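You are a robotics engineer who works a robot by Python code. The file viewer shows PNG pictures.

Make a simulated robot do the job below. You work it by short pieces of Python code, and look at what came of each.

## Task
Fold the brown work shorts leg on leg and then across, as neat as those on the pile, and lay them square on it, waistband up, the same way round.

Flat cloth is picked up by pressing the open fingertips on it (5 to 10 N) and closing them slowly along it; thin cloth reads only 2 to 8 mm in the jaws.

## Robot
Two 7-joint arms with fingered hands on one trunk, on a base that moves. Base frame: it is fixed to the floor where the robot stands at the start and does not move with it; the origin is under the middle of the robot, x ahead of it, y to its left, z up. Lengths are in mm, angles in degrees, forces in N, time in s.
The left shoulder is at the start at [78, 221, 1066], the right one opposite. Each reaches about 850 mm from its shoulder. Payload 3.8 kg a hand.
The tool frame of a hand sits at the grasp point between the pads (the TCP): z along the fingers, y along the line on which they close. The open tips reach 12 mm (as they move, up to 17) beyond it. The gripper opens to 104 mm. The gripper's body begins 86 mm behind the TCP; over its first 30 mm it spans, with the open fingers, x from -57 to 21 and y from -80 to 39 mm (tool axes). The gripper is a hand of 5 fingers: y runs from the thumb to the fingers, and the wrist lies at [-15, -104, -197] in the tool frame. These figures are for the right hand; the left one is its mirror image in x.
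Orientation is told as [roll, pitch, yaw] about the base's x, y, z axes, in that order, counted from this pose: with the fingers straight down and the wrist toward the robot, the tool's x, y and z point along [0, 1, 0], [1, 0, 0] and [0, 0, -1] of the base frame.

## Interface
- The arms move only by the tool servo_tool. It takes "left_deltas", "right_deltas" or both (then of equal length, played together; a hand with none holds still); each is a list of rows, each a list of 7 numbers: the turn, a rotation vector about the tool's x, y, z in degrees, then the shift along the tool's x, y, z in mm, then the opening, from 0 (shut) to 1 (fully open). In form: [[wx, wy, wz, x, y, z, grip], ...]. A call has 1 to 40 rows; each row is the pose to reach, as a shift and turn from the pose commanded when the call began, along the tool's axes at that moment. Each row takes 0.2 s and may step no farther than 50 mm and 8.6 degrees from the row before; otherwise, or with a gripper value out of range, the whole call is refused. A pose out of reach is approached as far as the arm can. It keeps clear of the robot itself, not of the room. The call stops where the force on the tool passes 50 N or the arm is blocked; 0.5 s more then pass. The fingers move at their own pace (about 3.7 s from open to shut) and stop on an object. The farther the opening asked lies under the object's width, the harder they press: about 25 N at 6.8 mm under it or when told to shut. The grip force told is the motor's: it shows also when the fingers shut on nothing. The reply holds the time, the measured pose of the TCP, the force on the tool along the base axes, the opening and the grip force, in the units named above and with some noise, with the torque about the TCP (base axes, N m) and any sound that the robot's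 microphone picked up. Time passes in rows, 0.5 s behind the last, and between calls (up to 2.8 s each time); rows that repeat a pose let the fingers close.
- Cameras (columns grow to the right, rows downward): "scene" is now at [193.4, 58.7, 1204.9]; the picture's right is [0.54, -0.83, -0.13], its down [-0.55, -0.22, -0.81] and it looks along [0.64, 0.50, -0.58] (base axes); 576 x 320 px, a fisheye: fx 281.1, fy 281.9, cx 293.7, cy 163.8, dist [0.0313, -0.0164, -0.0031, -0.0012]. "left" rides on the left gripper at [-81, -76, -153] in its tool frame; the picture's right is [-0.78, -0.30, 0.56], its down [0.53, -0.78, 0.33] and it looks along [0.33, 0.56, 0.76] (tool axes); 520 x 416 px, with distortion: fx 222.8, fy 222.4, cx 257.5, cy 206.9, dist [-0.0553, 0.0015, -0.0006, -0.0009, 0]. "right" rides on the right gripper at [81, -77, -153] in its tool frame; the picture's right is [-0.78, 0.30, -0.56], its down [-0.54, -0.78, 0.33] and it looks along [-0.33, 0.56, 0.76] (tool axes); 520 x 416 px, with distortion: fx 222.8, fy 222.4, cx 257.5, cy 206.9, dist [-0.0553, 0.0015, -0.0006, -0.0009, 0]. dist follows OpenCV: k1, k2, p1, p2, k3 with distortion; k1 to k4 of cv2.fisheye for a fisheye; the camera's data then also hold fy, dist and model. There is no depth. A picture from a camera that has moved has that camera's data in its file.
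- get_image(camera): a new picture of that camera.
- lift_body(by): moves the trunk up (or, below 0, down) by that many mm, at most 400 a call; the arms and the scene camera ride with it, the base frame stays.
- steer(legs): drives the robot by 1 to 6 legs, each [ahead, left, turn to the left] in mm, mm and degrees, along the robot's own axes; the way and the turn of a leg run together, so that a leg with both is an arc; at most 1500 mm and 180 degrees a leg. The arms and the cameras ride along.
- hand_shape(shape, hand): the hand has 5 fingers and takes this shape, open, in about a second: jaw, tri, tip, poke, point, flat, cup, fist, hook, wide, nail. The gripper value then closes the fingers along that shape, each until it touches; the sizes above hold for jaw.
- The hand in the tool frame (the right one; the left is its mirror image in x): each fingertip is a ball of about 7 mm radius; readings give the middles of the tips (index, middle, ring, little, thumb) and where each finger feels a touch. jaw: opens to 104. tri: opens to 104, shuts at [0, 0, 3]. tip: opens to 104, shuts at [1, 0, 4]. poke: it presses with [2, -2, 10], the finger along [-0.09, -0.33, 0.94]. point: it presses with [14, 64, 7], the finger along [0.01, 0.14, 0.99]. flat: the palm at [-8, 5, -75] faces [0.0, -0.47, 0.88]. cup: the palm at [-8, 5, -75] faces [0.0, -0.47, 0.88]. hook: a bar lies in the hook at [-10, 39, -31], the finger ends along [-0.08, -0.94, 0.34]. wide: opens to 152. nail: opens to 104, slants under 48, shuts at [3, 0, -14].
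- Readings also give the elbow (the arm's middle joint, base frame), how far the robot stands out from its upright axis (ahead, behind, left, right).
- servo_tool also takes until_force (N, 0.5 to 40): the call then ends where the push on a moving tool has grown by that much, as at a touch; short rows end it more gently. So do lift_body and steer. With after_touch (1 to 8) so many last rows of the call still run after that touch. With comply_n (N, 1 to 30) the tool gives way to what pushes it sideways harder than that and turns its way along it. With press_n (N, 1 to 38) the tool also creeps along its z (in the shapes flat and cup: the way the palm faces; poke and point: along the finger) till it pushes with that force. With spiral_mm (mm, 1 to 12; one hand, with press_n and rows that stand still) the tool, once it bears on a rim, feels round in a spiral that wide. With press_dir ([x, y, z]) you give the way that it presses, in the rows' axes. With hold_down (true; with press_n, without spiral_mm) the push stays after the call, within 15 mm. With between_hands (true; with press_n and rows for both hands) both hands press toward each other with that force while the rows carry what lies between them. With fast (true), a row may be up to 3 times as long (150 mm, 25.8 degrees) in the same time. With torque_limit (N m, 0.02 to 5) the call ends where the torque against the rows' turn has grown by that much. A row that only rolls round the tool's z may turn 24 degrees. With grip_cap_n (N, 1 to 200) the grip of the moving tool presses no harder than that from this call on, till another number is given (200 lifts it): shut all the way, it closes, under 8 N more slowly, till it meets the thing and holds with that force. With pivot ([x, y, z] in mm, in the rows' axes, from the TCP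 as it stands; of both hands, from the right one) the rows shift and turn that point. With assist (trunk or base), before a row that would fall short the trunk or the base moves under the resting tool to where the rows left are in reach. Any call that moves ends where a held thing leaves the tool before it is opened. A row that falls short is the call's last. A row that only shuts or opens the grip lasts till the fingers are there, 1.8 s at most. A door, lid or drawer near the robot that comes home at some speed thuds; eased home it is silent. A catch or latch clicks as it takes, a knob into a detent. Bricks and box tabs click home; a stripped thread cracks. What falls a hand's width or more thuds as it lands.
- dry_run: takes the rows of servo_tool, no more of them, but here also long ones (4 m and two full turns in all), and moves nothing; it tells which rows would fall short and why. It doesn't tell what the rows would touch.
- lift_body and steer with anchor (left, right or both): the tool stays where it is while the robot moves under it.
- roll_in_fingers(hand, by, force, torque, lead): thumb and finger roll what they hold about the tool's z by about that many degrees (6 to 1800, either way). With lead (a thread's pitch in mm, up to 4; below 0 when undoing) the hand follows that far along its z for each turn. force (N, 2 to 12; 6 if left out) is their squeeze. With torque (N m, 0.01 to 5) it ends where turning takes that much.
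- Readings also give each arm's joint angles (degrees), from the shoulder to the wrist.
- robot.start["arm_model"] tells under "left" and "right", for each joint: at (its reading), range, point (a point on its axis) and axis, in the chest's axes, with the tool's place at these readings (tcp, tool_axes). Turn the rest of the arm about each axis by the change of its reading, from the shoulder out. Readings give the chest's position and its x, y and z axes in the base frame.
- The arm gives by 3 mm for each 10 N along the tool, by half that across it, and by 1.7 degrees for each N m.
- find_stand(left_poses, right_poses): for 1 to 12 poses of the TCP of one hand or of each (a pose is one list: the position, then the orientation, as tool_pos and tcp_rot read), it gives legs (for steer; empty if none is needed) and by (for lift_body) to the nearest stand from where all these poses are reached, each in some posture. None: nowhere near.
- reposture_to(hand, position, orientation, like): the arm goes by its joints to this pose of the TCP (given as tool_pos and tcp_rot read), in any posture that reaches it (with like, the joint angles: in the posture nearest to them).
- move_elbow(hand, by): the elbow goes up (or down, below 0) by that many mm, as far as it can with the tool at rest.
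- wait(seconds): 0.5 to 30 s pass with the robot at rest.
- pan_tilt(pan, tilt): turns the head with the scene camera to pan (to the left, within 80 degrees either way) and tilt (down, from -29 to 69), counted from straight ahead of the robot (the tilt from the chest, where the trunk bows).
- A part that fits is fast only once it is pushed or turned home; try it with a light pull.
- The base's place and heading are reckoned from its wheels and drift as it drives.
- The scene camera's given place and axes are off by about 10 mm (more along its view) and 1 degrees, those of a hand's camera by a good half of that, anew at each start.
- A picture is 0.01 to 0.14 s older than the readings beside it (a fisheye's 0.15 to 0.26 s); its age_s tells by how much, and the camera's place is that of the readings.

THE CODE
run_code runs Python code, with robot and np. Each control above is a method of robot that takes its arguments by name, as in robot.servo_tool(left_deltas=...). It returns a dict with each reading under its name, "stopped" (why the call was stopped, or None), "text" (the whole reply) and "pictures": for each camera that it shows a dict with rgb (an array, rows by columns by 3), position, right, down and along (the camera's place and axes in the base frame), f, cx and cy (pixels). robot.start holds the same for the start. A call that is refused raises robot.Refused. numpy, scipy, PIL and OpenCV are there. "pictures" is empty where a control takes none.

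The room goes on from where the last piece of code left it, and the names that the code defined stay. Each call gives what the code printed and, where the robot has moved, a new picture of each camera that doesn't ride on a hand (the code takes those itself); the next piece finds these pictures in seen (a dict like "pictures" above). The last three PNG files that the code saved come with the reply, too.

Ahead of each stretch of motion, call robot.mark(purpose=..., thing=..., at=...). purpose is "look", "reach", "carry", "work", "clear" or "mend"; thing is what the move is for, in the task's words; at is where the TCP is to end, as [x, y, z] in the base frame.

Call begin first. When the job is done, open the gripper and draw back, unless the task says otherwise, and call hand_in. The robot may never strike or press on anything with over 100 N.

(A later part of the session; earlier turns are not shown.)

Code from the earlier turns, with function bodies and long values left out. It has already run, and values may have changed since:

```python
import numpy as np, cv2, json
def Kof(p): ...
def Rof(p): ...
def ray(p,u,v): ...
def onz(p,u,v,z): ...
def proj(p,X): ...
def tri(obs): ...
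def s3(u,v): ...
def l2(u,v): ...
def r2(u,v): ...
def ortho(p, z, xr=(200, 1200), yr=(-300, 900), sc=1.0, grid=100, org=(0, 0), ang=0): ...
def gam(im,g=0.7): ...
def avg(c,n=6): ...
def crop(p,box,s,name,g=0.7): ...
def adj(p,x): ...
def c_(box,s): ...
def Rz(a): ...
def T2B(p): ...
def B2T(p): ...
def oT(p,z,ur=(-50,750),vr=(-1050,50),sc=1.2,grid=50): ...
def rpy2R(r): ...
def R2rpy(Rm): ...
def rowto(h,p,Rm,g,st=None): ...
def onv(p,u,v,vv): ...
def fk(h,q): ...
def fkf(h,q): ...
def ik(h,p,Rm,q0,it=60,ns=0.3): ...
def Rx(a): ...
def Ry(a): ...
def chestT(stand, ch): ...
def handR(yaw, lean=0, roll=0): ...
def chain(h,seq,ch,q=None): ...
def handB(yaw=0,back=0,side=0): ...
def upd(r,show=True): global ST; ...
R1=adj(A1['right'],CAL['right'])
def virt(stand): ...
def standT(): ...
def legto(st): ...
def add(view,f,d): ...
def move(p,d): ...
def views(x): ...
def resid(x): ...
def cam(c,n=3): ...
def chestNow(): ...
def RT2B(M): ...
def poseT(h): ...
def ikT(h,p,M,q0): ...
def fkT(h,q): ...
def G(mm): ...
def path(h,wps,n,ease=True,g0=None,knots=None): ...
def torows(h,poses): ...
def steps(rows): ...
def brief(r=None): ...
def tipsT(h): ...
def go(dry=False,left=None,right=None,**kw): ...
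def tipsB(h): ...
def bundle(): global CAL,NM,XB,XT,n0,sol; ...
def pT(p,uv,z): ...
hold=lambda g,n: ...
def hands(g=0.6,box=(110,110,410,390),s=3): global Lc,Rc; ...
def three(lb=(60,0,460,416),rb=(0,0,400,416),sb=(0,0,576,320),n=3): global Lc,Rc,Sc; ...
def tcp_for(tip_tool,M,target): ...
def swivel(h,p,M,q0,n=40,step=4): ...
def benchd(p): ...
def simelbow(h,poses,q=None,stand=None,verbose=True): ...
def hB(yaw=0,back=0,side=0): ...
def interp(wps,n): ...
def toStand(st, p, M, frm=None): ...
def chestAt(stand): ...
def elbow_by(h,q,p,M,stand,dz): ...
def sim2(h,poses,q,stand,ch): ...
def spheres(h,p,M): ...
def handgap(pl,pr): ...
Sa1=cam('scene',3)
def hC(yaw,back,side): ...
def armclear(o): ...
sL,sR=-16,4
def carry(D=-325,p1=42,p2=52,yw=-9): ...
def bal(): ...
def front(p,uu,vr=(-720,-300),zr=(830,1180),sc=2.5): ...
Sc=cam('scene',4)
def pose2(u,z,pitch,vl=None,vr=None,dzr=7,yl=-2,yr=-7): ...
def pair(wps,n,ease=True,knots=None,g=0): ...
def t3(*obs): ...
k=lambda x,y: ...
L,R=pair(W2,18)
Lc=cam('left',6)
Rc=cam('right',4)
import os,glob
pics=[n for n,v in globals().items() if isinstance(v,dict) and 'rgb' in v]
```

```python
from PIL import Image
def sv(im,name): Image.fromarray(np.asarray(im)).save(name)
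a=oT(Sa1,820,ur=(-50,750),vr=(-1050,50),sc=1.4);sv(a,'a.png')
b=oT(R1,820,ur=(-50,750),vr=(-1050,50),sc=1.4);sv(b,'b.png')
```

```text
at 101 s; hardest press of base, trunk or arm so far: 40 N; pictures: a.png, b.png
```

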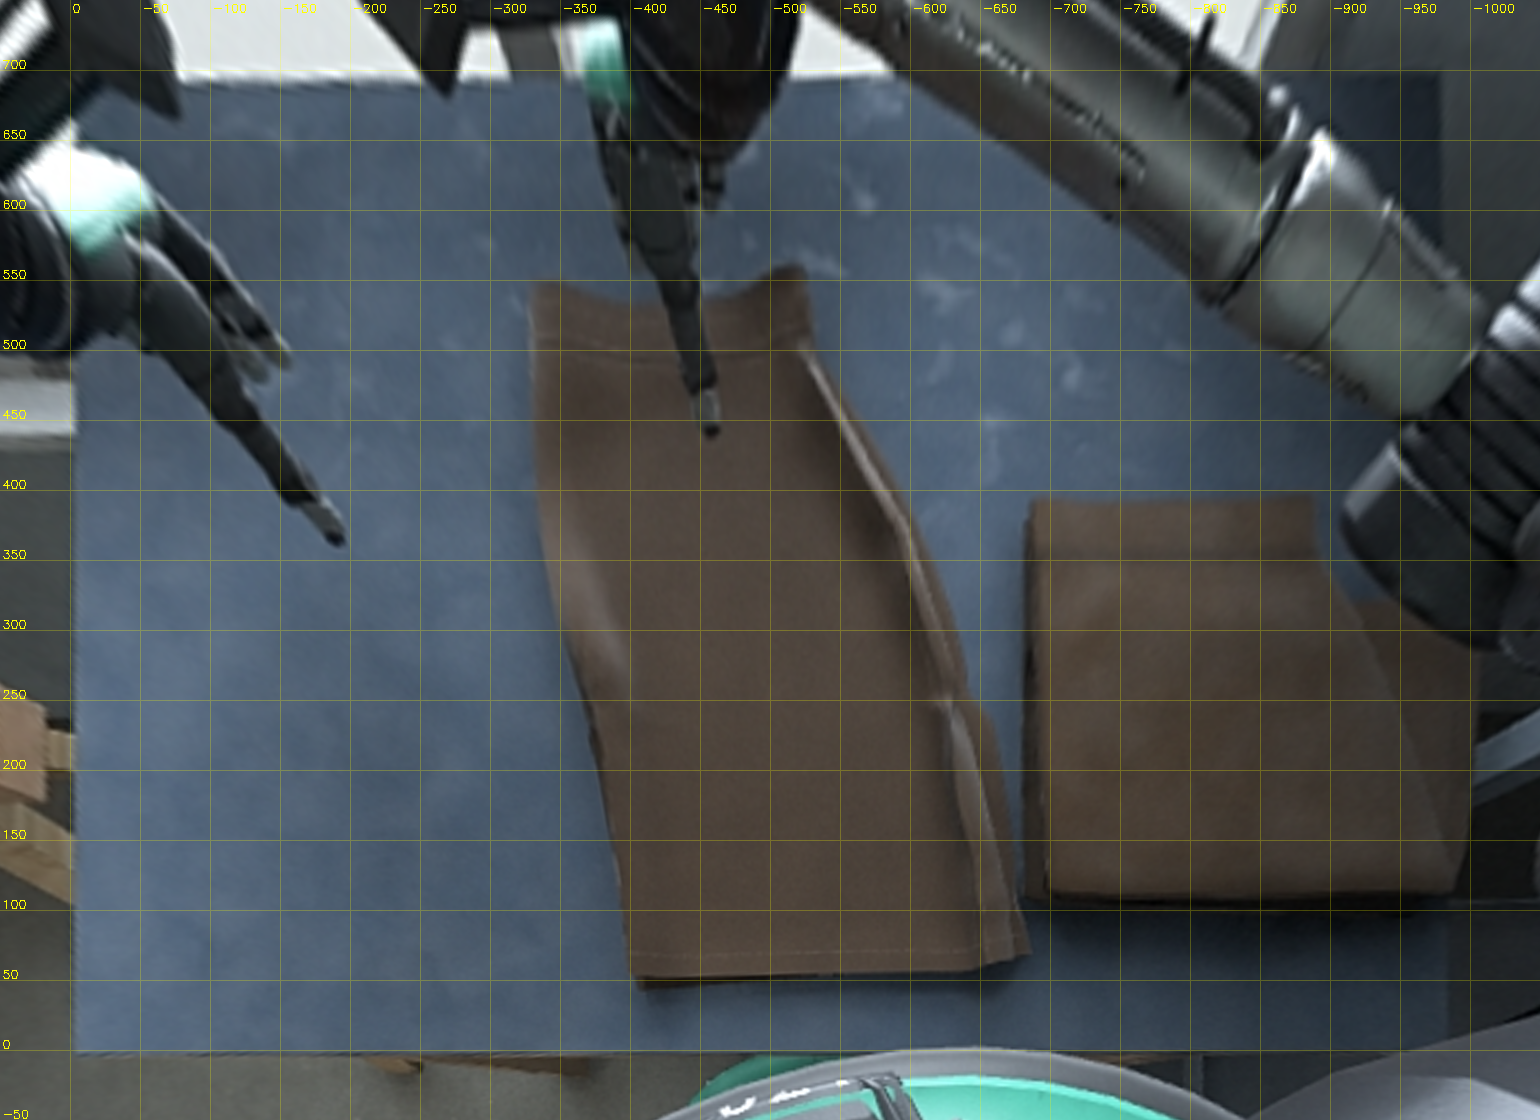

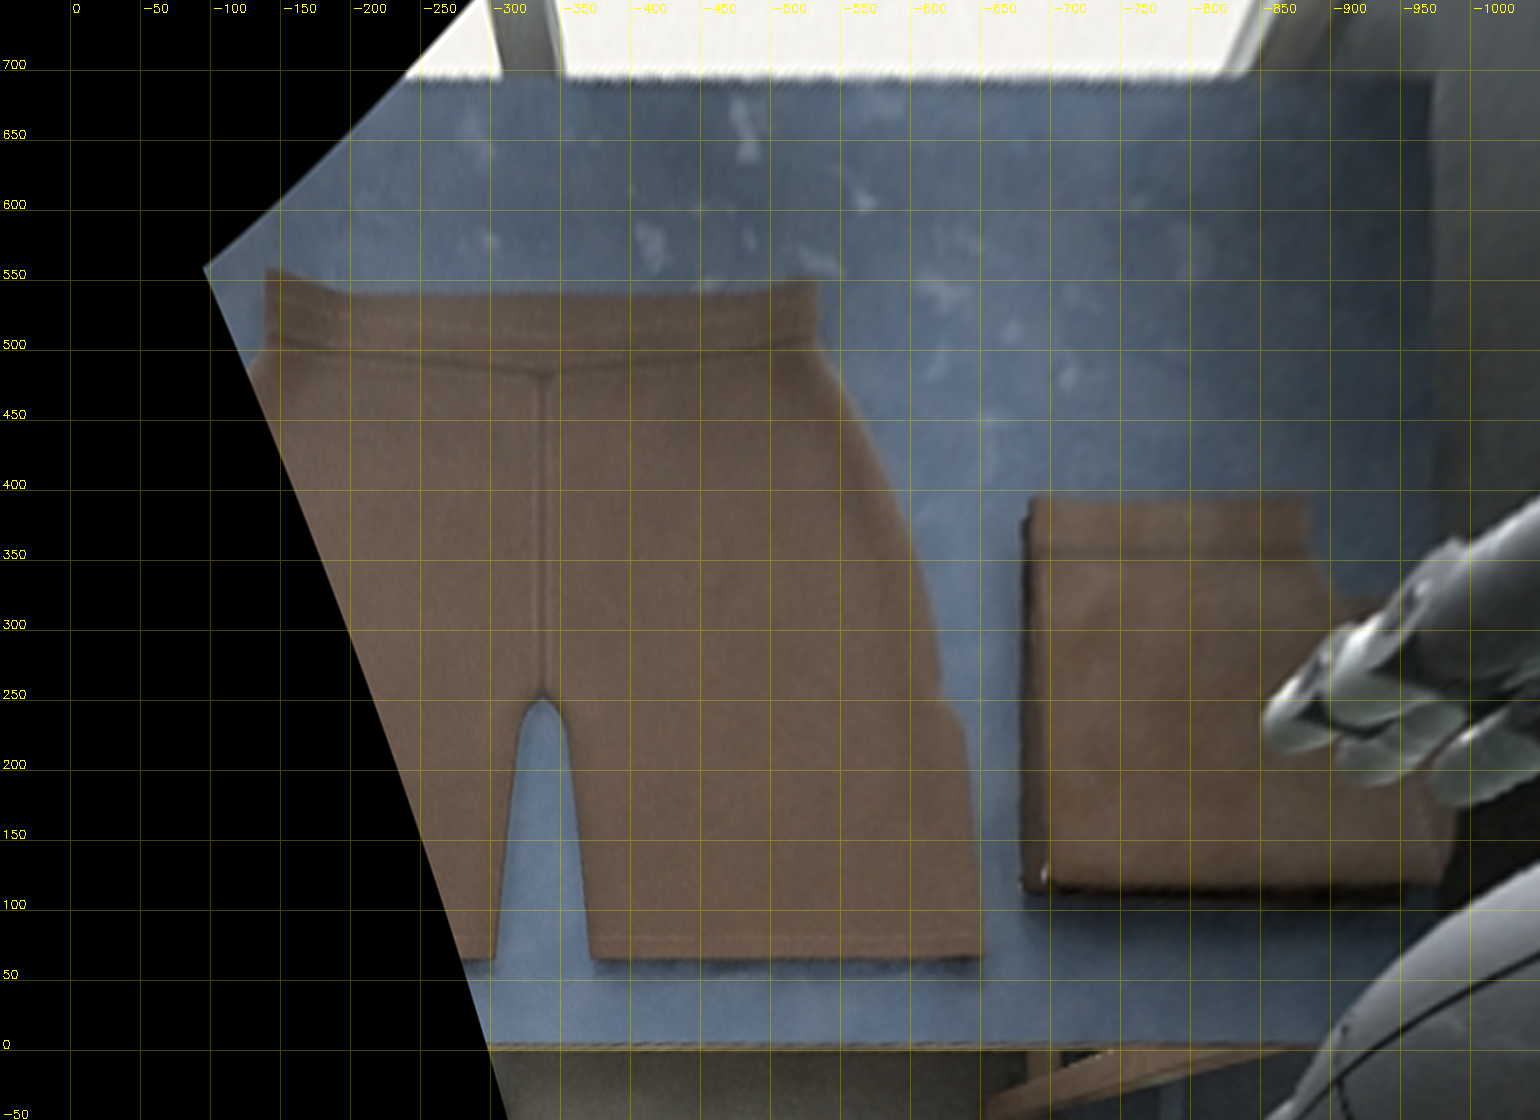

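```python
crop(Rc,(150,240,300,380),8,'b.png',0.4)
crop(Lc,(400,140,520,290),8,'a.png',0.38)
Sc=cam('scene',6)
crop(Sc,(200,100,350,200),10,'c.png',0.45)
```

```text
at 101 s; hardest press of base, trunk or arm so far: 40 N; pictures: b.png, a.png, c.png
```

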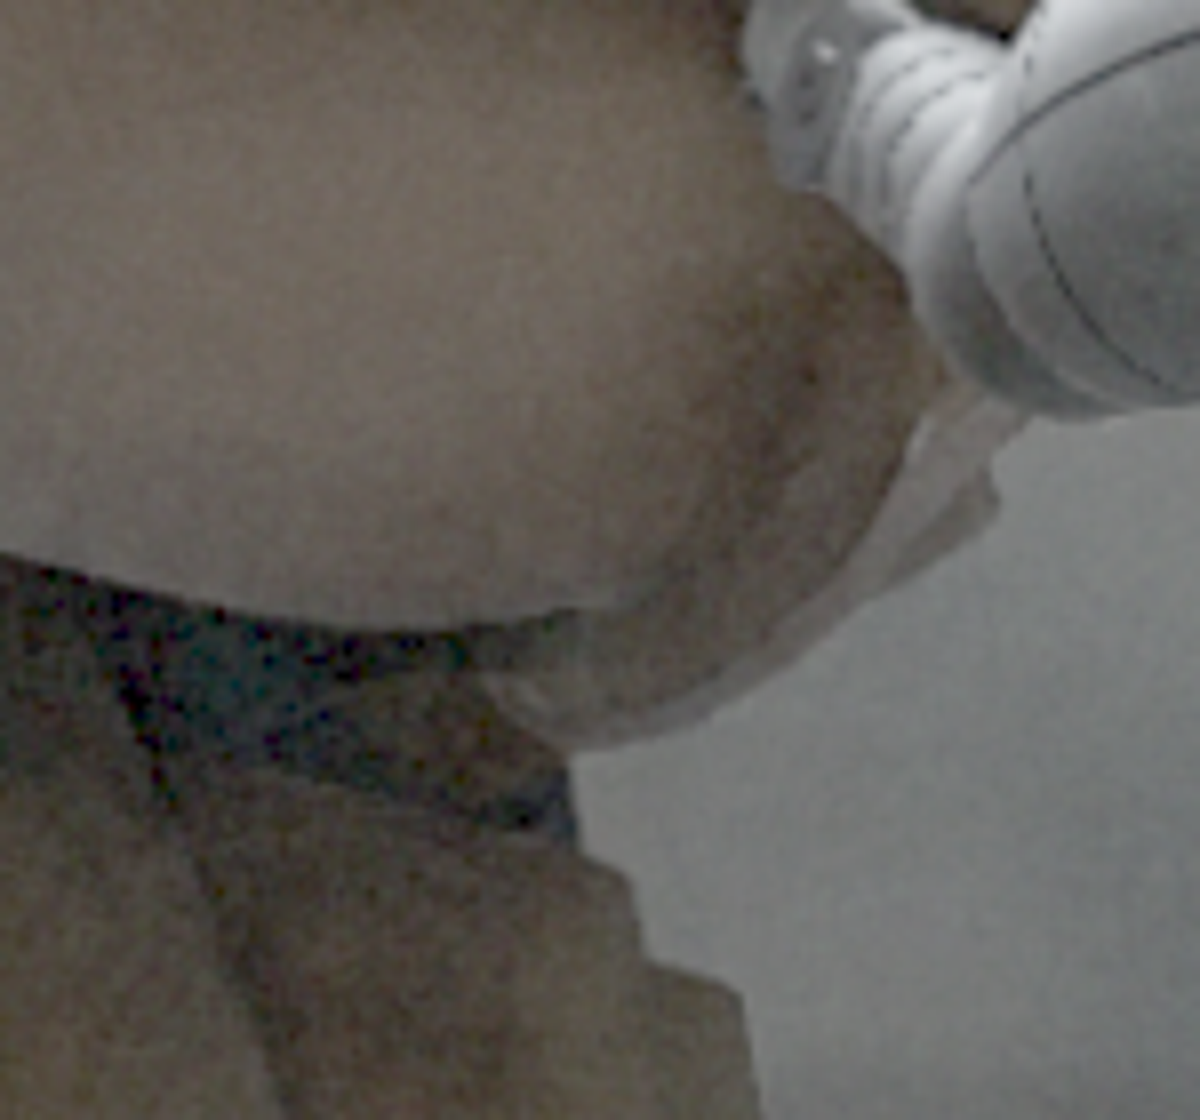

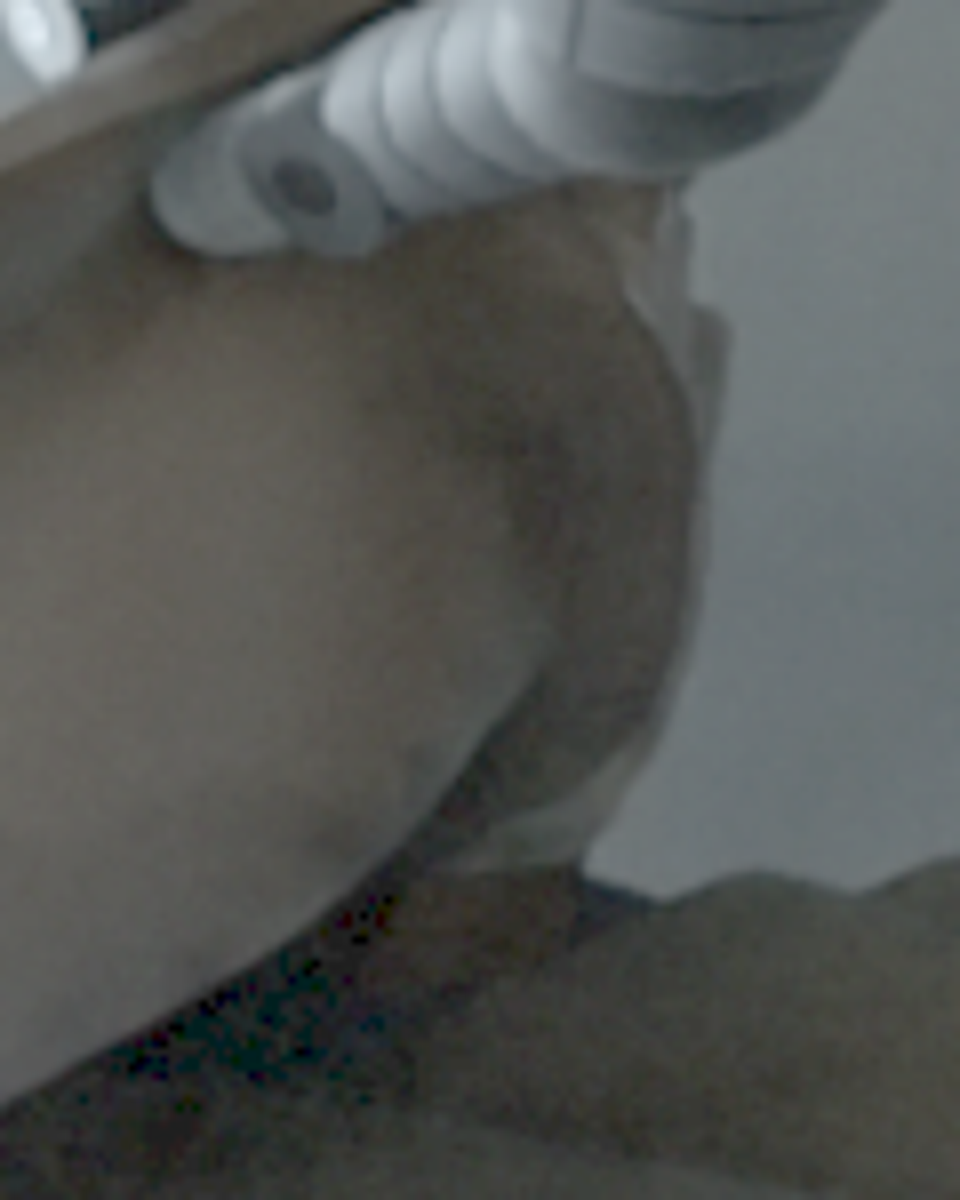

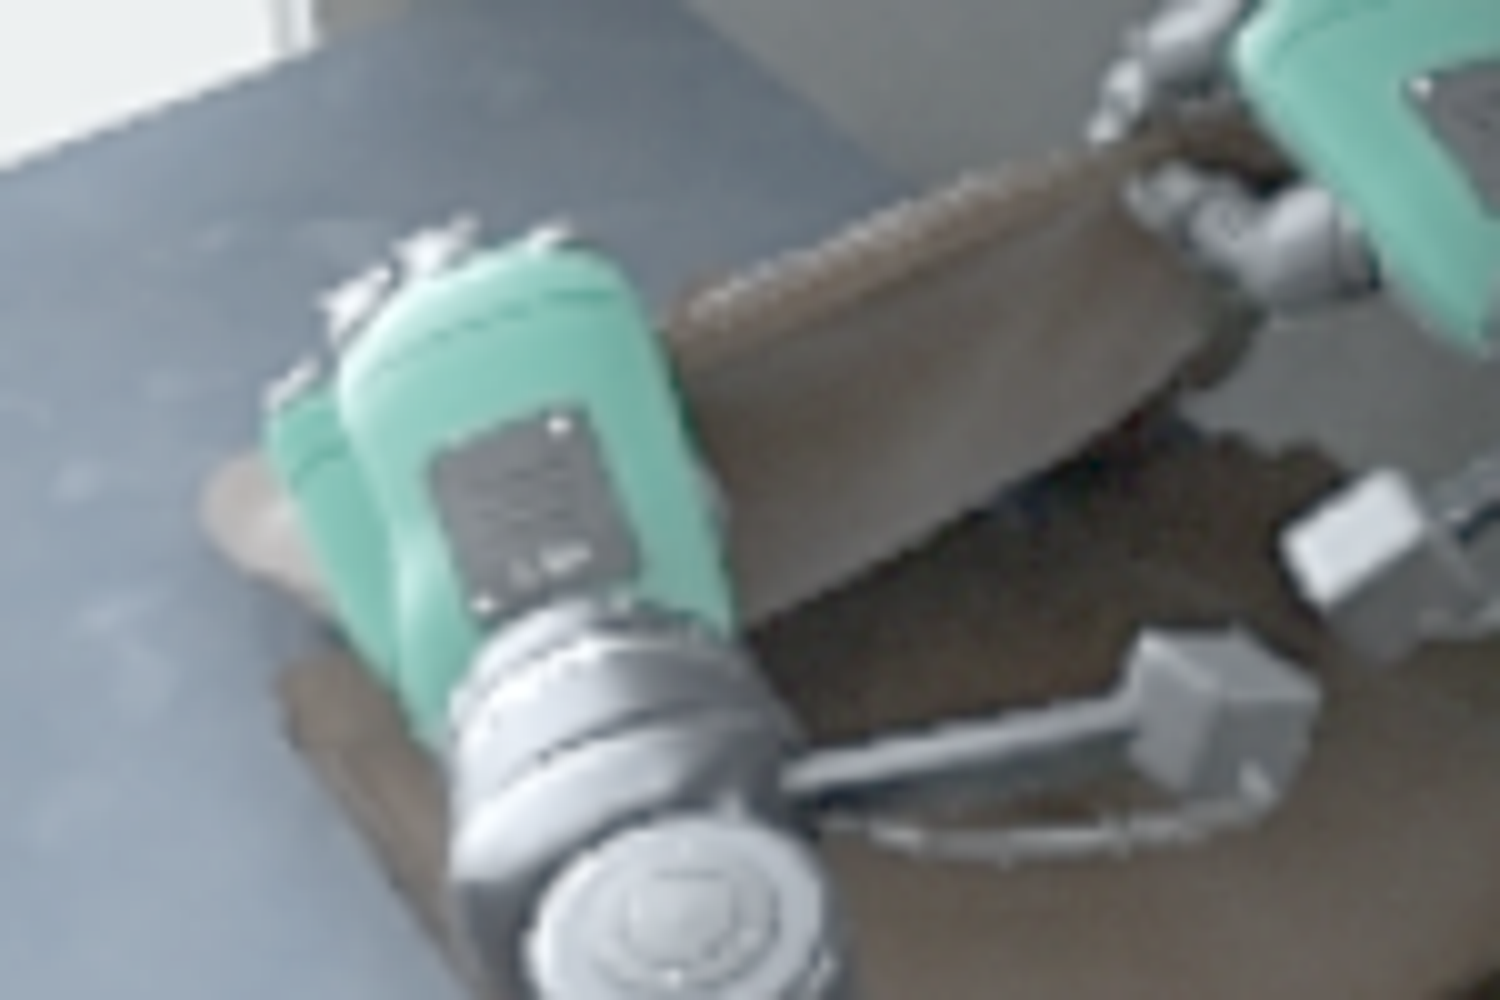

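```python
def cc(box,s): return lambda x,y:(box[0]+(x+.5)/s-.5,box[1]+(y+.5)/s-.5)
rb=cc((150,240),8);lb=cc((400,140),8)
print('edge/hem junction',t3((Rc,rb(570,752)),(Lc,lb(582,865))))
print('hem on table',t3((Rc,rb(572,795)),(Lc,lb(575,925))))
print('side bump',t3((Rc,rb(998,495)),(Lc,lb(730,325))))
print('flap tip',t3((Rc,rb(470,665)),(Lc,lb(420,865))))
print('pile c1',t3((Rc,rb(625,872)),(Lc,lb(760,870))))
print(pT(Rc,rb(572,795),818),pT(Lc,lb(575,925),818))
sb=cc((200,100),10)
for z in (850,880,910,940): print(z,pT(Sc,sb(203,510),z).round(),pT(Sc,sb(330,615),z).round())
print(pT(Sc,sb(280,675),847))
```

```text
edge/hem junction (array([  397., -1021.,   775.]), array([4.1, 4.1]))
hem on table (array([  482., -1087.,   689.]), array([2., 2.]))
side bump (array([  335., -1017.,   900.]), array([5.8, 5.8]))
flap tip (array([ 388., -982.,  798.]), array([3.1, 3.1]))
pile c1 (array([  351., -1014.,   794.]), array([3.9, 3.9]))
[ 345.6037996  -986.21492775  818.        ] [ 327.33425638 -961.83663914  818.        ]
850 [ 439. -690.  850.] [ 377. -702.  850.]
880 [ 405. -680.  880.] [ 346. -691.  880.]
910 [ 371. -670.  910.] [ 316. -680.  910.]
940 [ 337. -660.  940.] [ 285. -670.  940.]
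[ 366.68134424 -680.31312705  847.        ]
at 101 s; hardest press of base, trunk or arm so far: 40 N; pictures: none, as the robot has not moved
```

```python
W3=[pose2(205,925,51,yl=-4,vl=-730,vr=-902.5),pose2(134,876,54,yl=-4,vl=-730,vr=-902.5)]
L,R=pair(W3,16)
print('gap',handgap(L,R))
o=simelbow('right',R);print([round(armclear(x)) for x in o])
print([x[0].round().astype(int).tolist() for x in o])
o2=simelbow('left',L)
go(True,left=L,right=R)
A,ra=spheres('left',L[-1][0],L[-1][1]);print(np.c_[A,ra].round())
A,ra=spheres('right',R[-1][0],R[-1][1]);print(np.c_[A,ra].round())
```

```text
gap [-1, -1, -1, -1, -1, -1, -1, -1, -1, -1, -1, -1, -1, -1, -1, -1]
  right [ 27  33 -28  83  52  -7 -10] err 0.0 0.0 elb [-279. -856. 1040.] wr [  47. -905. 1032.] bench 157 108
  right [ 23  36 -29  85  53  -3 -10] err 0.0 0.0 elb [-300. -861. 1040.] wr [  25. -905. 1011.] bench 152 102
  right [ 19  41 -31  87  55   5  -9] err 0.0 0.0 elb [-328. -868. 1044.] wr [  -6. -905.  982.] bench 146 100
  right [ 14  45 -33  88  54  13  -7] err 0.0 0.0 elb [-353. -874. 1050.] wr [ -40. -904.  953.] bench 143 101
  right [ 10  48 -35  89  54  19  -5] err 0.0 0.0 elb [-372. -876. 1055.] wr [ -69. -904.  929.] bench 143 101
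  right [  7  49 -35  89  53  24  -4] err 0.0 0.0 elb [-383. -877. 1058.] wr [ -89. -904.  913.] bench 143 101
  right [  7  49 -35  89  53  24  -4] err 0.0 0.0 elb [-383. -877. 1058.] wr [ -89. -904.  913.] bench 143 101
  min bench elbow/wrist 143 100 max err 0.0
[46, 44, 42, 40, 39, 38, 38, 39, 39, 39, 39, 39, 39, 39, 39, 39]
[[27, 33, -28, 83, 52, -7, -10], [26, 34, -28, 84, 52, -6, -10], [25, 35, -28, 84, 53, -4, -10], [23, 36, -29, 85, 53, -3, -10], [22, 38, -30, 86, 54, 0, -9], [20, 39, -30, 86, 54, 2, -9], [19, 41, -31, 87, 55, 5, -9], [17, 42, -32, 88, 55, 7, -8], [15, 44, -33, 88, 55, 10, -7], [14, 45, -33, 88, 54, 13, -7], [13, 46, -34, 89, 54, 15, -6], [11, 47, -34, 89, 54, 17, -5], [10, 48, -35, 89, 54, 19, -5], [9, 48, -35, 89, 53, 21, -4], [8, 49, -35, 89, 53, 23, -4], [7, 49, -35, 89, 53, 24, -4]]
  left [ 35   7 -61  83 -53 -66  94] err 0.0 0.0 elb [ 1.000e+00 -3.230e+02  1.018e+03] wr [  62. -647. 1017.] bench 682 359
  left [ 32   6 -63  83 -57 -67  97] err 0.0 0.0 elb [ -10. -322. 1011.] wr [  40. -647.  996.] bench 683 358
  left [ 29   5 -66  82 -62 -70 101] err 0.0 0.0 elb [ -25. -321. 1003.] wr [  10. -647.  969.] bench 684 358
  left [ 27   4 -69  79 -68 -72 105] err 0.0 0.0 elb [ -41. -323.  995.] wr [ -23. -647.  940.] bench 682 358
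  left [ 24   2 -72  76 -72 -75 108] err 0.0 0.0 elb [ -56. -326.  990.] wr [ -53. -647.  916.] bench 679 358
  left [ 23   1 -74  74 -75 -77 111] err 0.0 0.0 elb [ -66. -329.  987.] wr [ -72. -647.  900.] bench 676 358
  left [ 23   1 -74  74 -75 -77 111] err 0.0 0.0 elb [ -66. -329.  987.] wr [ -72. -647.  900.] bench 676 358
  min bench elbow/wrist 676 358 max err 0.0
{'left_deltas': (np.float64(13.5), np.float64(0.5)), 'right_deltas': (np.float64(13.5), np.float64(0.5))}
every row is in reach
left fingertips at the last pose, as now bent (base frame): [[685.0, 2.0, 885.0], [681.0, 16.0, 880.0], [674.0, 31.0, 879.0], [664.0, 46.0, 882.0], [673.0, 2.0, 875.0]]
right fingertips at the last pose, as now bent (base frame): [[750.0, -150.0, 892.0], [752.0, -164.0, 889.0], [750.0, -181.0, 886.0], [747.0, -199.0, 894.0], [737.0, -156.0, 883.0]]
[[ -50. -753.  913.   26.]
 [ -74. -755.  917.   24.]
 [ -63. -716.  914.   18.]
 [ -72. -647.  901.   58.]
 [ -20. -663.  902.   48.]
 [  39. -678.  904.   48.]
 [  92. -691.  921.   42.]
 [ 140. -709.  916.   35.]
 [  64. -711.  860.   24.]]
[[ -30. -812.  914.   26.]
 [ -52. -801.  916.   24.]
 [ -55. -841.  919.   18.]
 [ -88. -904.  914.   58.]
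 [ -34. -908.  914.   48.]
 [  26. -914.  916.   48.]
 [  81. -918.  931.   42.]
 [ 132. -919.  925.   35.]
 [  60. -897.  868.   24.]]
at 101 s; hardest press of base, trunk or arm so far: 40 N; pictures: scene
```

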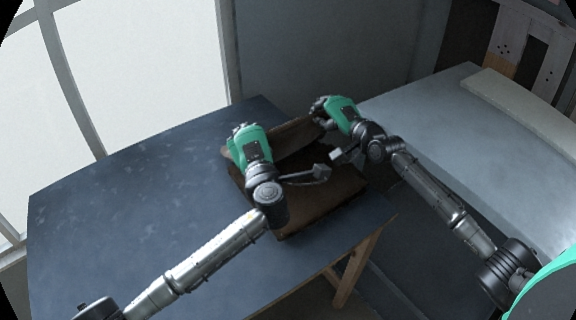

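```python
r=go(left=L,right=R)
three(lb=(0,0,520,416),rb=(0,0,520,416),sb=(180,60,420,280))
crop(Sc,(190,90,410,280),6,'c.png',0.55)
```

```text
stopped: None t 105.0
left T [ 135.2 -730.7  876.2] z [ 0.76 -0.33 -0.56] y [ 0.58 -0.04  0.81] F [ 1.9 -0.2  0.4] gap 6.5 gf 24.7 q [ 23   1 -74  74 -75 -77 111] elb [ -66. -330.  987.]
right T [ 133.2 -902.6  883.5] z [ 0.81 -0.03 -0.59] y [ 0.58 -0.07  0.81] F [ 0.6  0.1 -1.4] gap 5.8 gf 25.4 q [  8  50 -36  89  54  24  -5] elb [-384. -879. 1060.]
   left_fingertips: [[-4.3, 12.8, 4.1], [10.9, 10.6, 3.0], [27.9, 7.9, -1.4], [42.7, 8.0, -12.0], [-1.1, -1.4, -0.1]]
   right_fingertips: [[3.6, 15.9, 5.0], [-11.1, 10.7, 4.1], [-26.2, 5.0, -0.2], [-42.3, 6.1, -12.4], [0.9, -1.0, -0.6]]
   left joints allow a turn about the tool's z of: [300.0, -20.0]
   right joints allow a turn about the tool's z of: [30.0, -260.0]
   hardest press of base, trunk or arm so far: 40 N
   stops so far: 2
at 105 s; hardest press of base, trunk or arm so far: 40 N; pictures: scene, a.png, b.png, c.png
```

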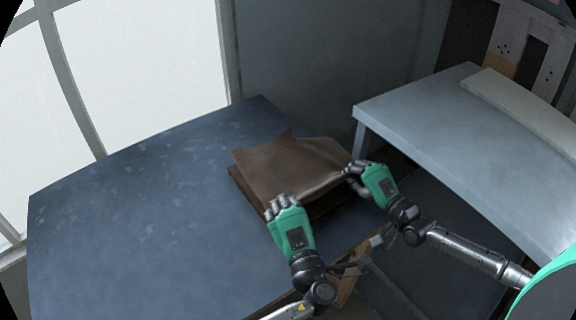

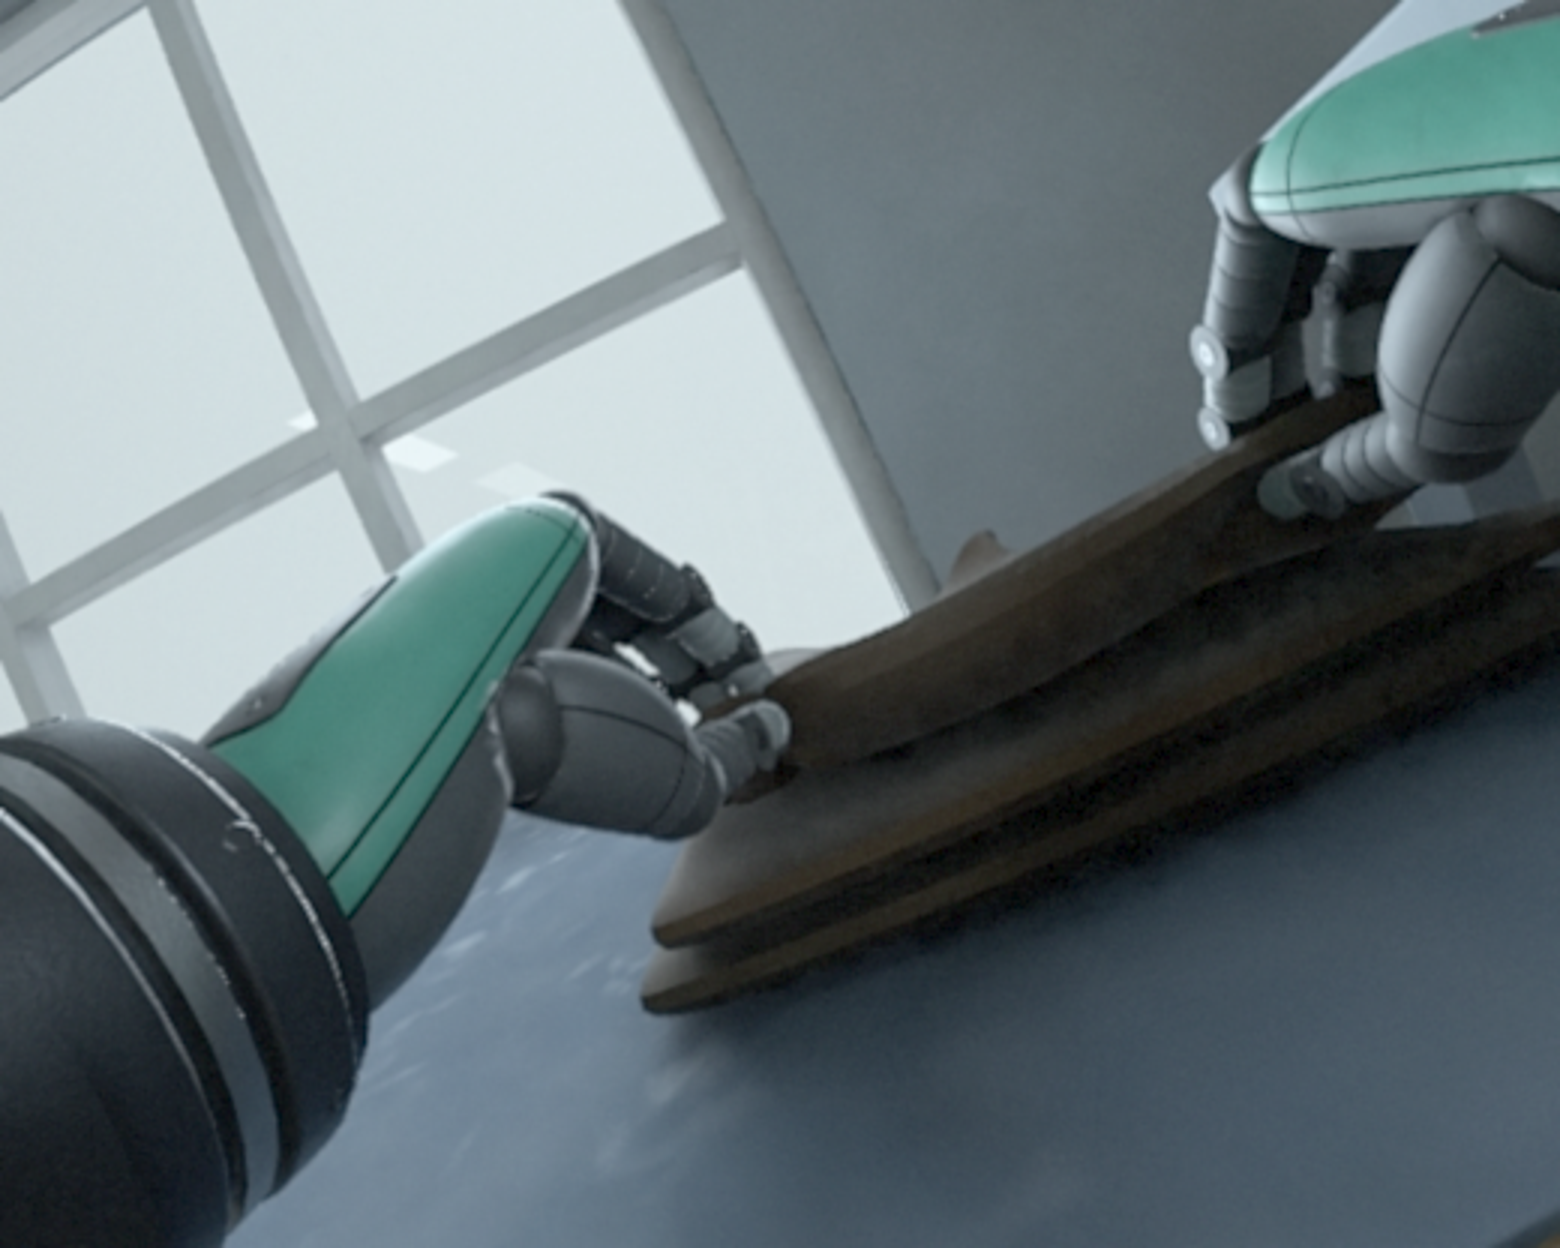

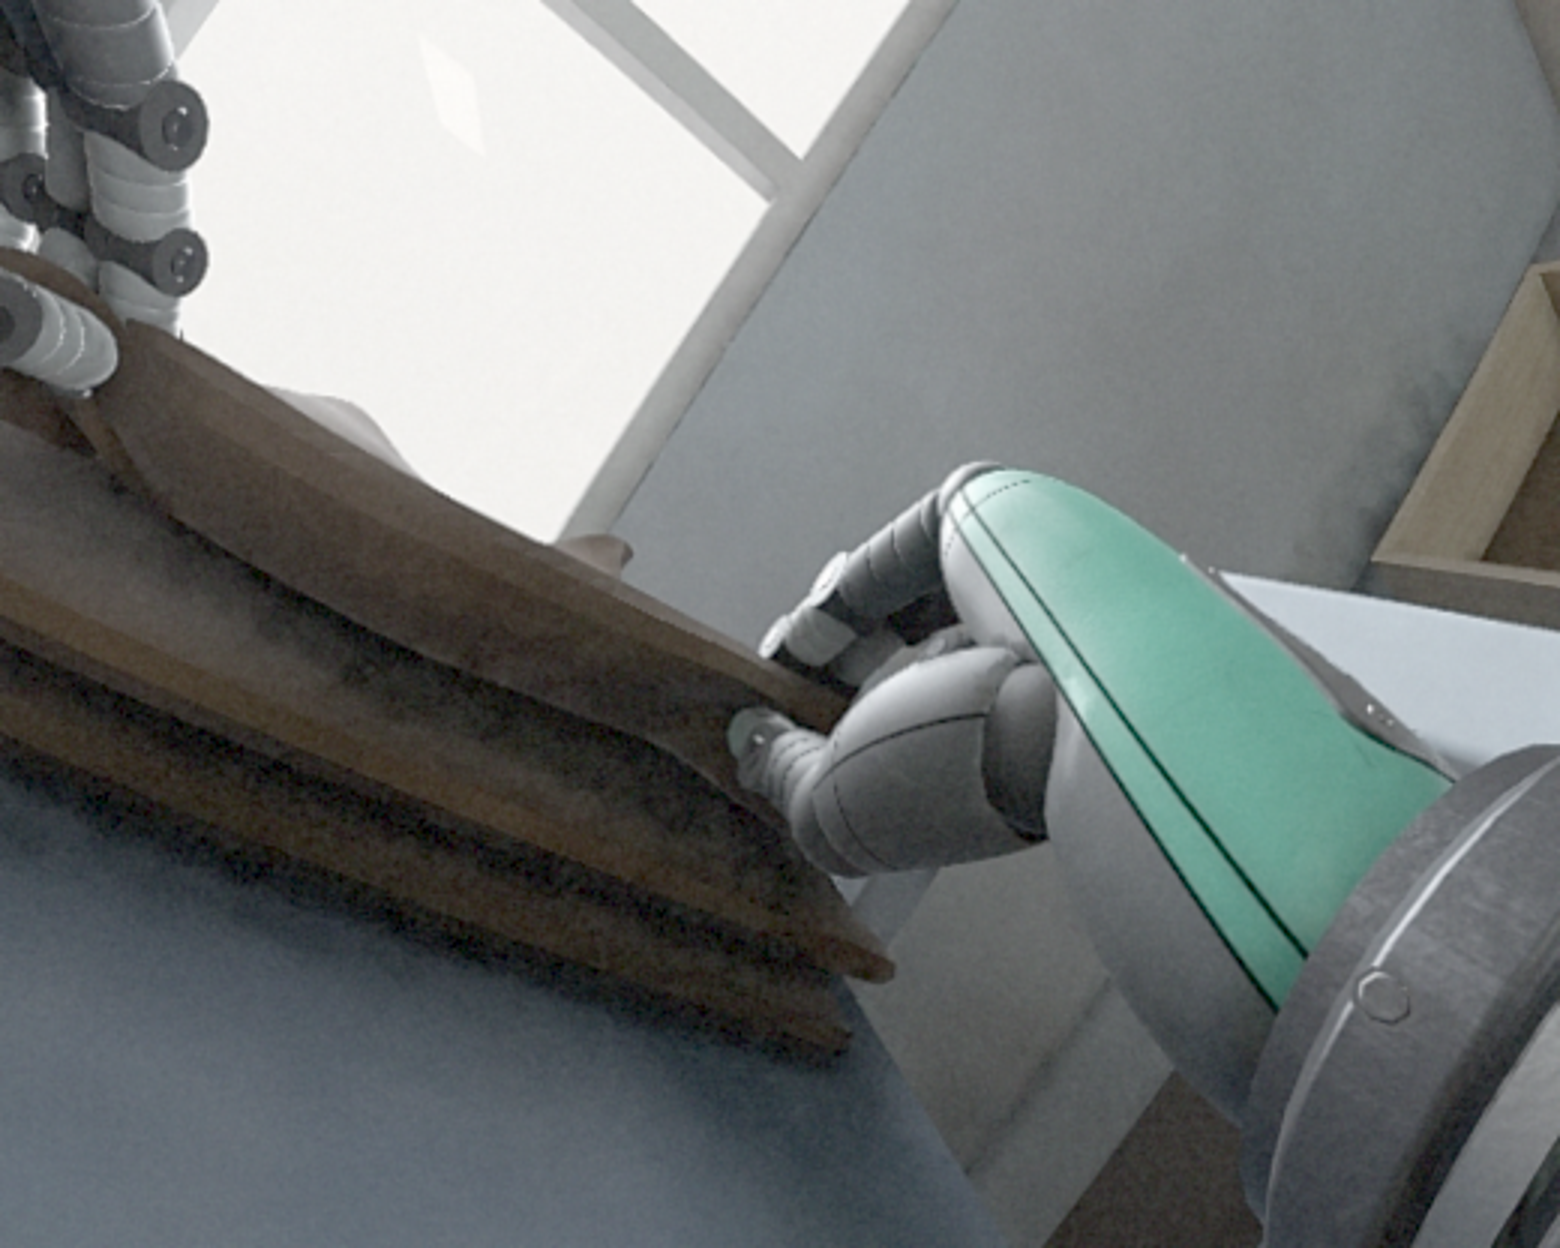

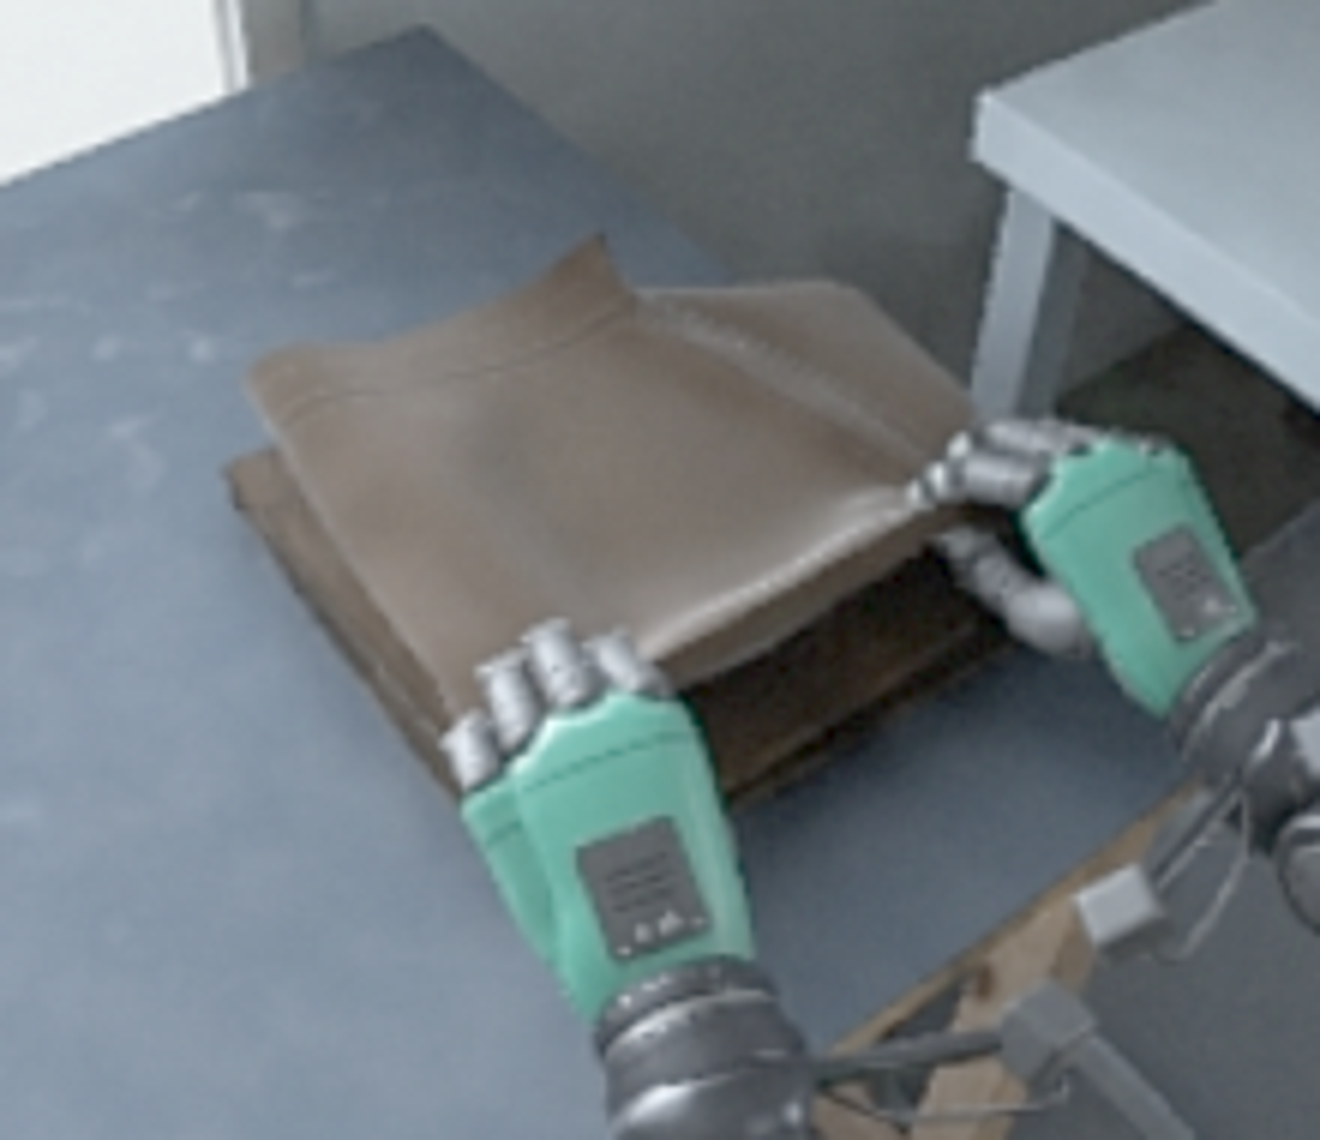

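```python
sb=cc((190,90),6)
print('waist R',t3((Sc,sb(603,236)),(Lc,k(990,531)),(Rc,k(628,543))))
print('waist L',t3((Sc,sb(262,358)),(Rc,k(345,400))), t3((Sc,sb(262,358)),(Lc,k(790,650))))
print('pile near-left top',t3((Lc,k(655,928)),(Lc,k(655,928))) if 0 else pT(Lc,k(655,925),840),pT(Lc,k(643,995),824))
print('pile near-right',pT(Rc,k(893,968),840),pT(Rc,k(850,1040),824))
for z in (850,865,880,895): print(z,pT(Sc,sb(247,378),z).round(),pT(Sc,sb(400,342),z).round(),pT(Sc,sb(603,236),z).round(),pT(Sc,sb(835,282),z).round(),pT(Sc,sb(440,690),z).round(),pT(Sc,sb(975,415),z).round())
print(pT(Sc,sb(224,470),847))
sv(oT(Sc,868,ur=(0,480),vr=(-1060,-600),sc=2.5),'c.png')
```

```text
waist R (array([ 356., -885.,  896.]), array([2.2, 6.2, 7.2]))
waist L (array([ 390., -720.,  883.]), array([8., 8.])) (array([ 408., -730.,  866.]), array([10.7, 10.7]))
pile near-left top [ 119.42368916 -684.22527563  840.        ] [ 116.53735857 -673.23187712  824.        ]
pile near-right [ 125.88169537 -982.78819274  840.        ] [ 109.21926766 -966.19029176  824.        ]
850 [ 412. -713.  850.] [ 392. -787.  850.] [ 405. -917.  850.] [ 306. -993.  850.] [ 199. -694.  850.] [ 193. -983.  850.]
865 [ 395. -707.  865.] [ 376. -779.  865.] [ 388. -905.  865.] [ 293. -979.  865.] [ 189. -689.  865.] [ 183. -970.  865.]
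880 [ 379. -702.  880.] [ 360. -772.  880.] [ 372. -894.  880.] [ 280. -966.  880.] [ 178. -684.  880.] [ 173. -957.  880.]
895 [ 363. -696.  895.] [ 344. -764.  895.] [ 356. -883.  895.] [ 266. -952.  895.] [ 168. -679.  895.] [ 163. -944.  895.]
[ 364.38501499 -677.19299824  847.        ]
at 105 s; hardest press of base, trunk or arm so far: 40 N; pictures: c.png
```

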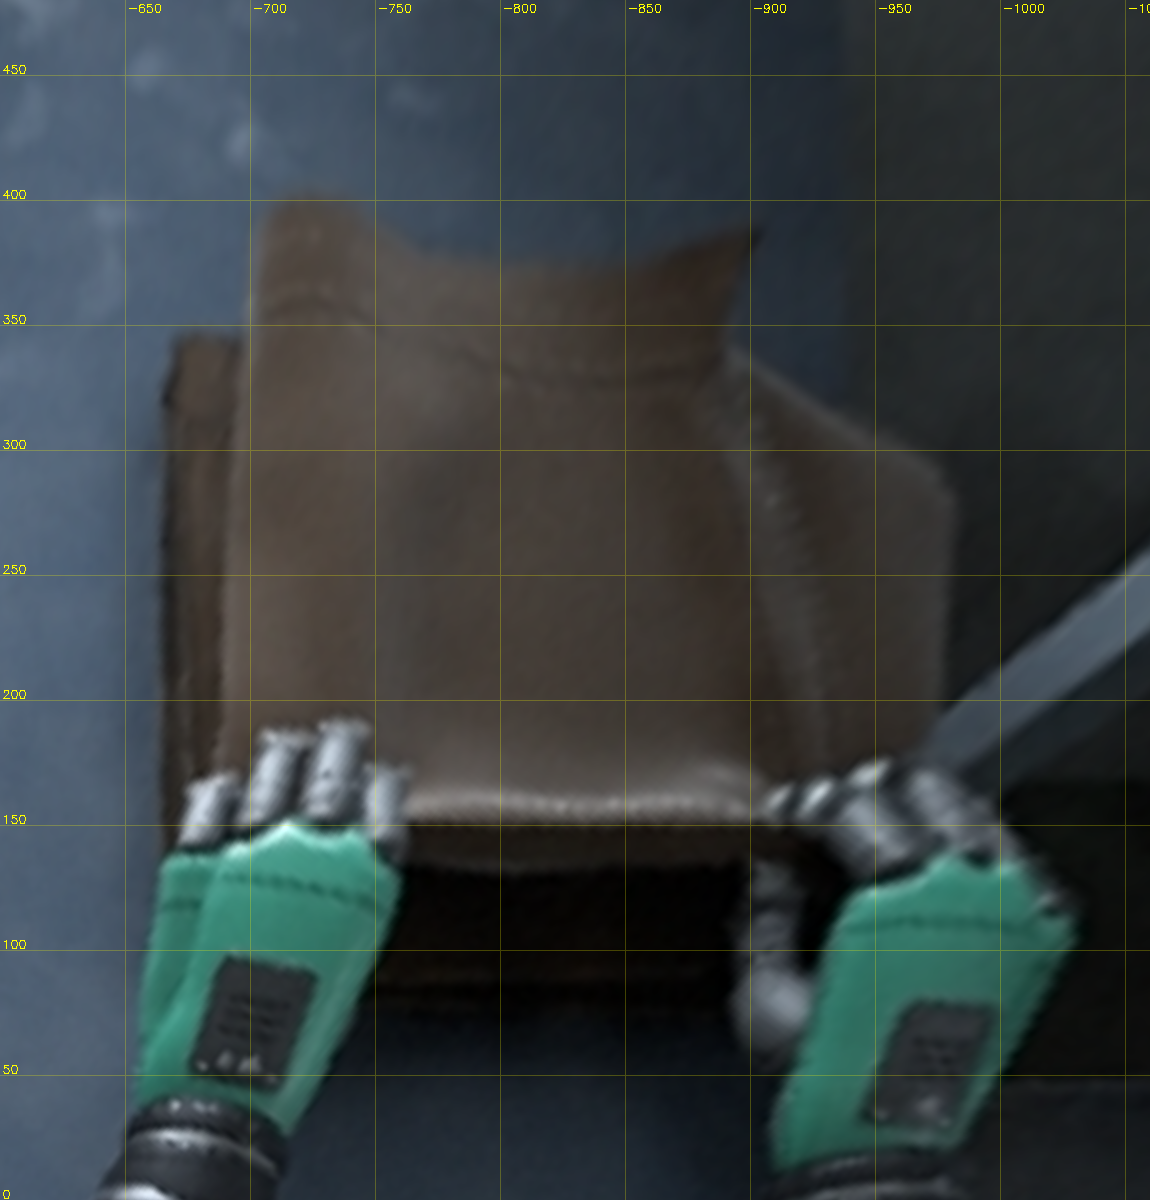

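```python
def P2(ul,ur,z,pitch,vl,vr,yl=-3,yr=-6):
    return ([ul,vl,z],hC(yl,pitch,sL)),([ur,vr,z+7],hC(yr,pitch,sR))
Wa=P2(115,118,869,54,-727,-899)
La_,Ra_=pair([Wa],5)
o=simelbow('right',Ra_);print([round(armclear(x)) for x in o]);print(handgap(La_,Ra_))
Wb=P2(55,58,885,52,-722,-899)
Lb_,Rb_=pair([Wa,Wb],12)
o=simelbow('right',Rb_);print([round(armclear(x)) for x in o]);print(handgap(Lb_,Rb_))
o=simelbow('left',Lb_)
go(True,left=Lb_,right=Rb_)
```

```text
right [  8  50 -36  89  54  24  -4] err 0.0 0.0 elb [-384. -879. 1060.] wr [ -90. -904.  913.] bench 143 101
  right [  7  50 -36  89  54  25  -4] err 0.0 0.0 elb [-386. -880. 1062.] wr [ -94. -904.  911.] bench 143 101
  right [  7  51 -37  89  53  26  -4] err 0.0 0.0 elb [-388. -881. 1063.] wr [ -98. -904.  909.] bench 143 101
  right [  6  51 -37  89  53  26  -3] err 0.0 0.0 elb [-390. -882. 1064.] wr [-101. -904.  908.] bench 143 101
  right [  6  52 -37  89  53  27  -3] err 0.0 0.0 elb [-391. -882. 1065.] wr [-103. -905.  906.] bench 143 100
  right [  6  52 -37  89  53  27  -3] err 0.0 0.0 elb [-391. -882. 1065.] wr [-103. -905.  906.] bench 143 100
  min bench elbow/wrist 143 100 max err 0.0
[39, 39, 39, 39, 38]
[-2, -2, -2, -2, -2]
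  right [  7  50 -36  89  54  24  -4] err 0.0 0.0 elb [-384. -879. 1060.] wr [ -91. -904.  912.] bench 143 101
  right [  7  51 -37  89  53  26  -3] err 0.0 0.0 elb [-389. -881. 1064.] wr [-101. -904.  907.] bench 143 101
  right [  4  53 -36  91  54  27  -4] err 0.0 0.0 elb [-400. -884. 1070.] wr [-114. -905.  908.] bench 144 100
  right [  0  56 -34  94  56  27  -5] err 0.0 0.0 elb [-413. -887. 1079.] wr [-130. -905.  912.] bench 146 100
  right [ -4  58 -32  97  58  28  -6] err 0.0 0.0 elb [-427. -890. 1090.] wr [-145. -905.  919.] bench 150 100
  right [ -7  61 -29 100  60  28  -7] err 0.0 0.0 elb [-437. -894. 1101.] wr [-158. -905.  927.] bench 155 100
  right [ -9  62 -28 101  61  28  -8] err 0.0 0.0 elb [-441. -895. 1105.] wr [-162. -905.  930.] bench 157 100
  min bench elbow/wrist 143 100 max err 0.0
[39, 39, 39, 38, 38, 38, 38, 38, 38, 38, 38, 38]
[-2, -2, -2, -1, 0, 1, 2, 2, 3, 3, 3, 3]
  left [ 22   1 -74  73 -75 -77 111] err 0.0 0.0 elb [ -68. -330.  986.] wr [ -76. -647.  897.] bench 675 358
  left [ 21   0 -75  73 -76 -79 111] err 0.0 0.0 elb [ -76. -331.  984.] wr [ -89. -647.  894.] bench 674 358
  left [ 19   0 -75  75 -77 -80 110] err 0.0 0.0 elb [ -84. -329.  982.] wr [-105. -646.  895.] bench 676 359
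  left [ 18   0 -76  76 -78 -81 109] err 0.0 0.0 elb [ -92. -326.  979.] wr [-122. -644.  899.] bench 679 361
  left [ 16  -1 -76  78 -78 -82 107] err 0.0 0.0 elb [ -99. -323.  977.] wr [-137. -643.  906.] bench 682 362
  left [ 15  -1 -76  80 -79 -83 106] err 0.0 0.0 elb [-104. -322.  976.] wr [-148. -642.  914.] bench 683 363
  left [ 15  -1 -77  81 -79 -83 105] err 0.0 0.0 elb [-106. -321.  975.] wr [-152. -642.  917.] bench 684 363
  min bench elbow/wrist 674 358 max err 0.0
{'left_deltas': (np.float64(8.7), np.float64(0.4)), 'right_deltas': (np.float64(8.3), np.float64(0.4))}
every row is in reach
left fingertips at the last pose, as now bent (base frame): [[608.0, -21.0, 893.0], [603.0, -7.0, 889.0], [596.0, 8.0, 887.0], [586.0, 23.0, 891.0], [596.0, -21.0, 884.0]]
right fingertips at the last pose, as now bent (base frame): [[679.0, -175.0, 900.0], [681.0, -189.0, 897.0], [680.0, -207.0, 894.0], [677.0, -224.0, 902.0], [666.0, -182.0, 891.0]]
at 105 s; hardest press of base, trunk or arm so far: 40 N; pictures: scene
```

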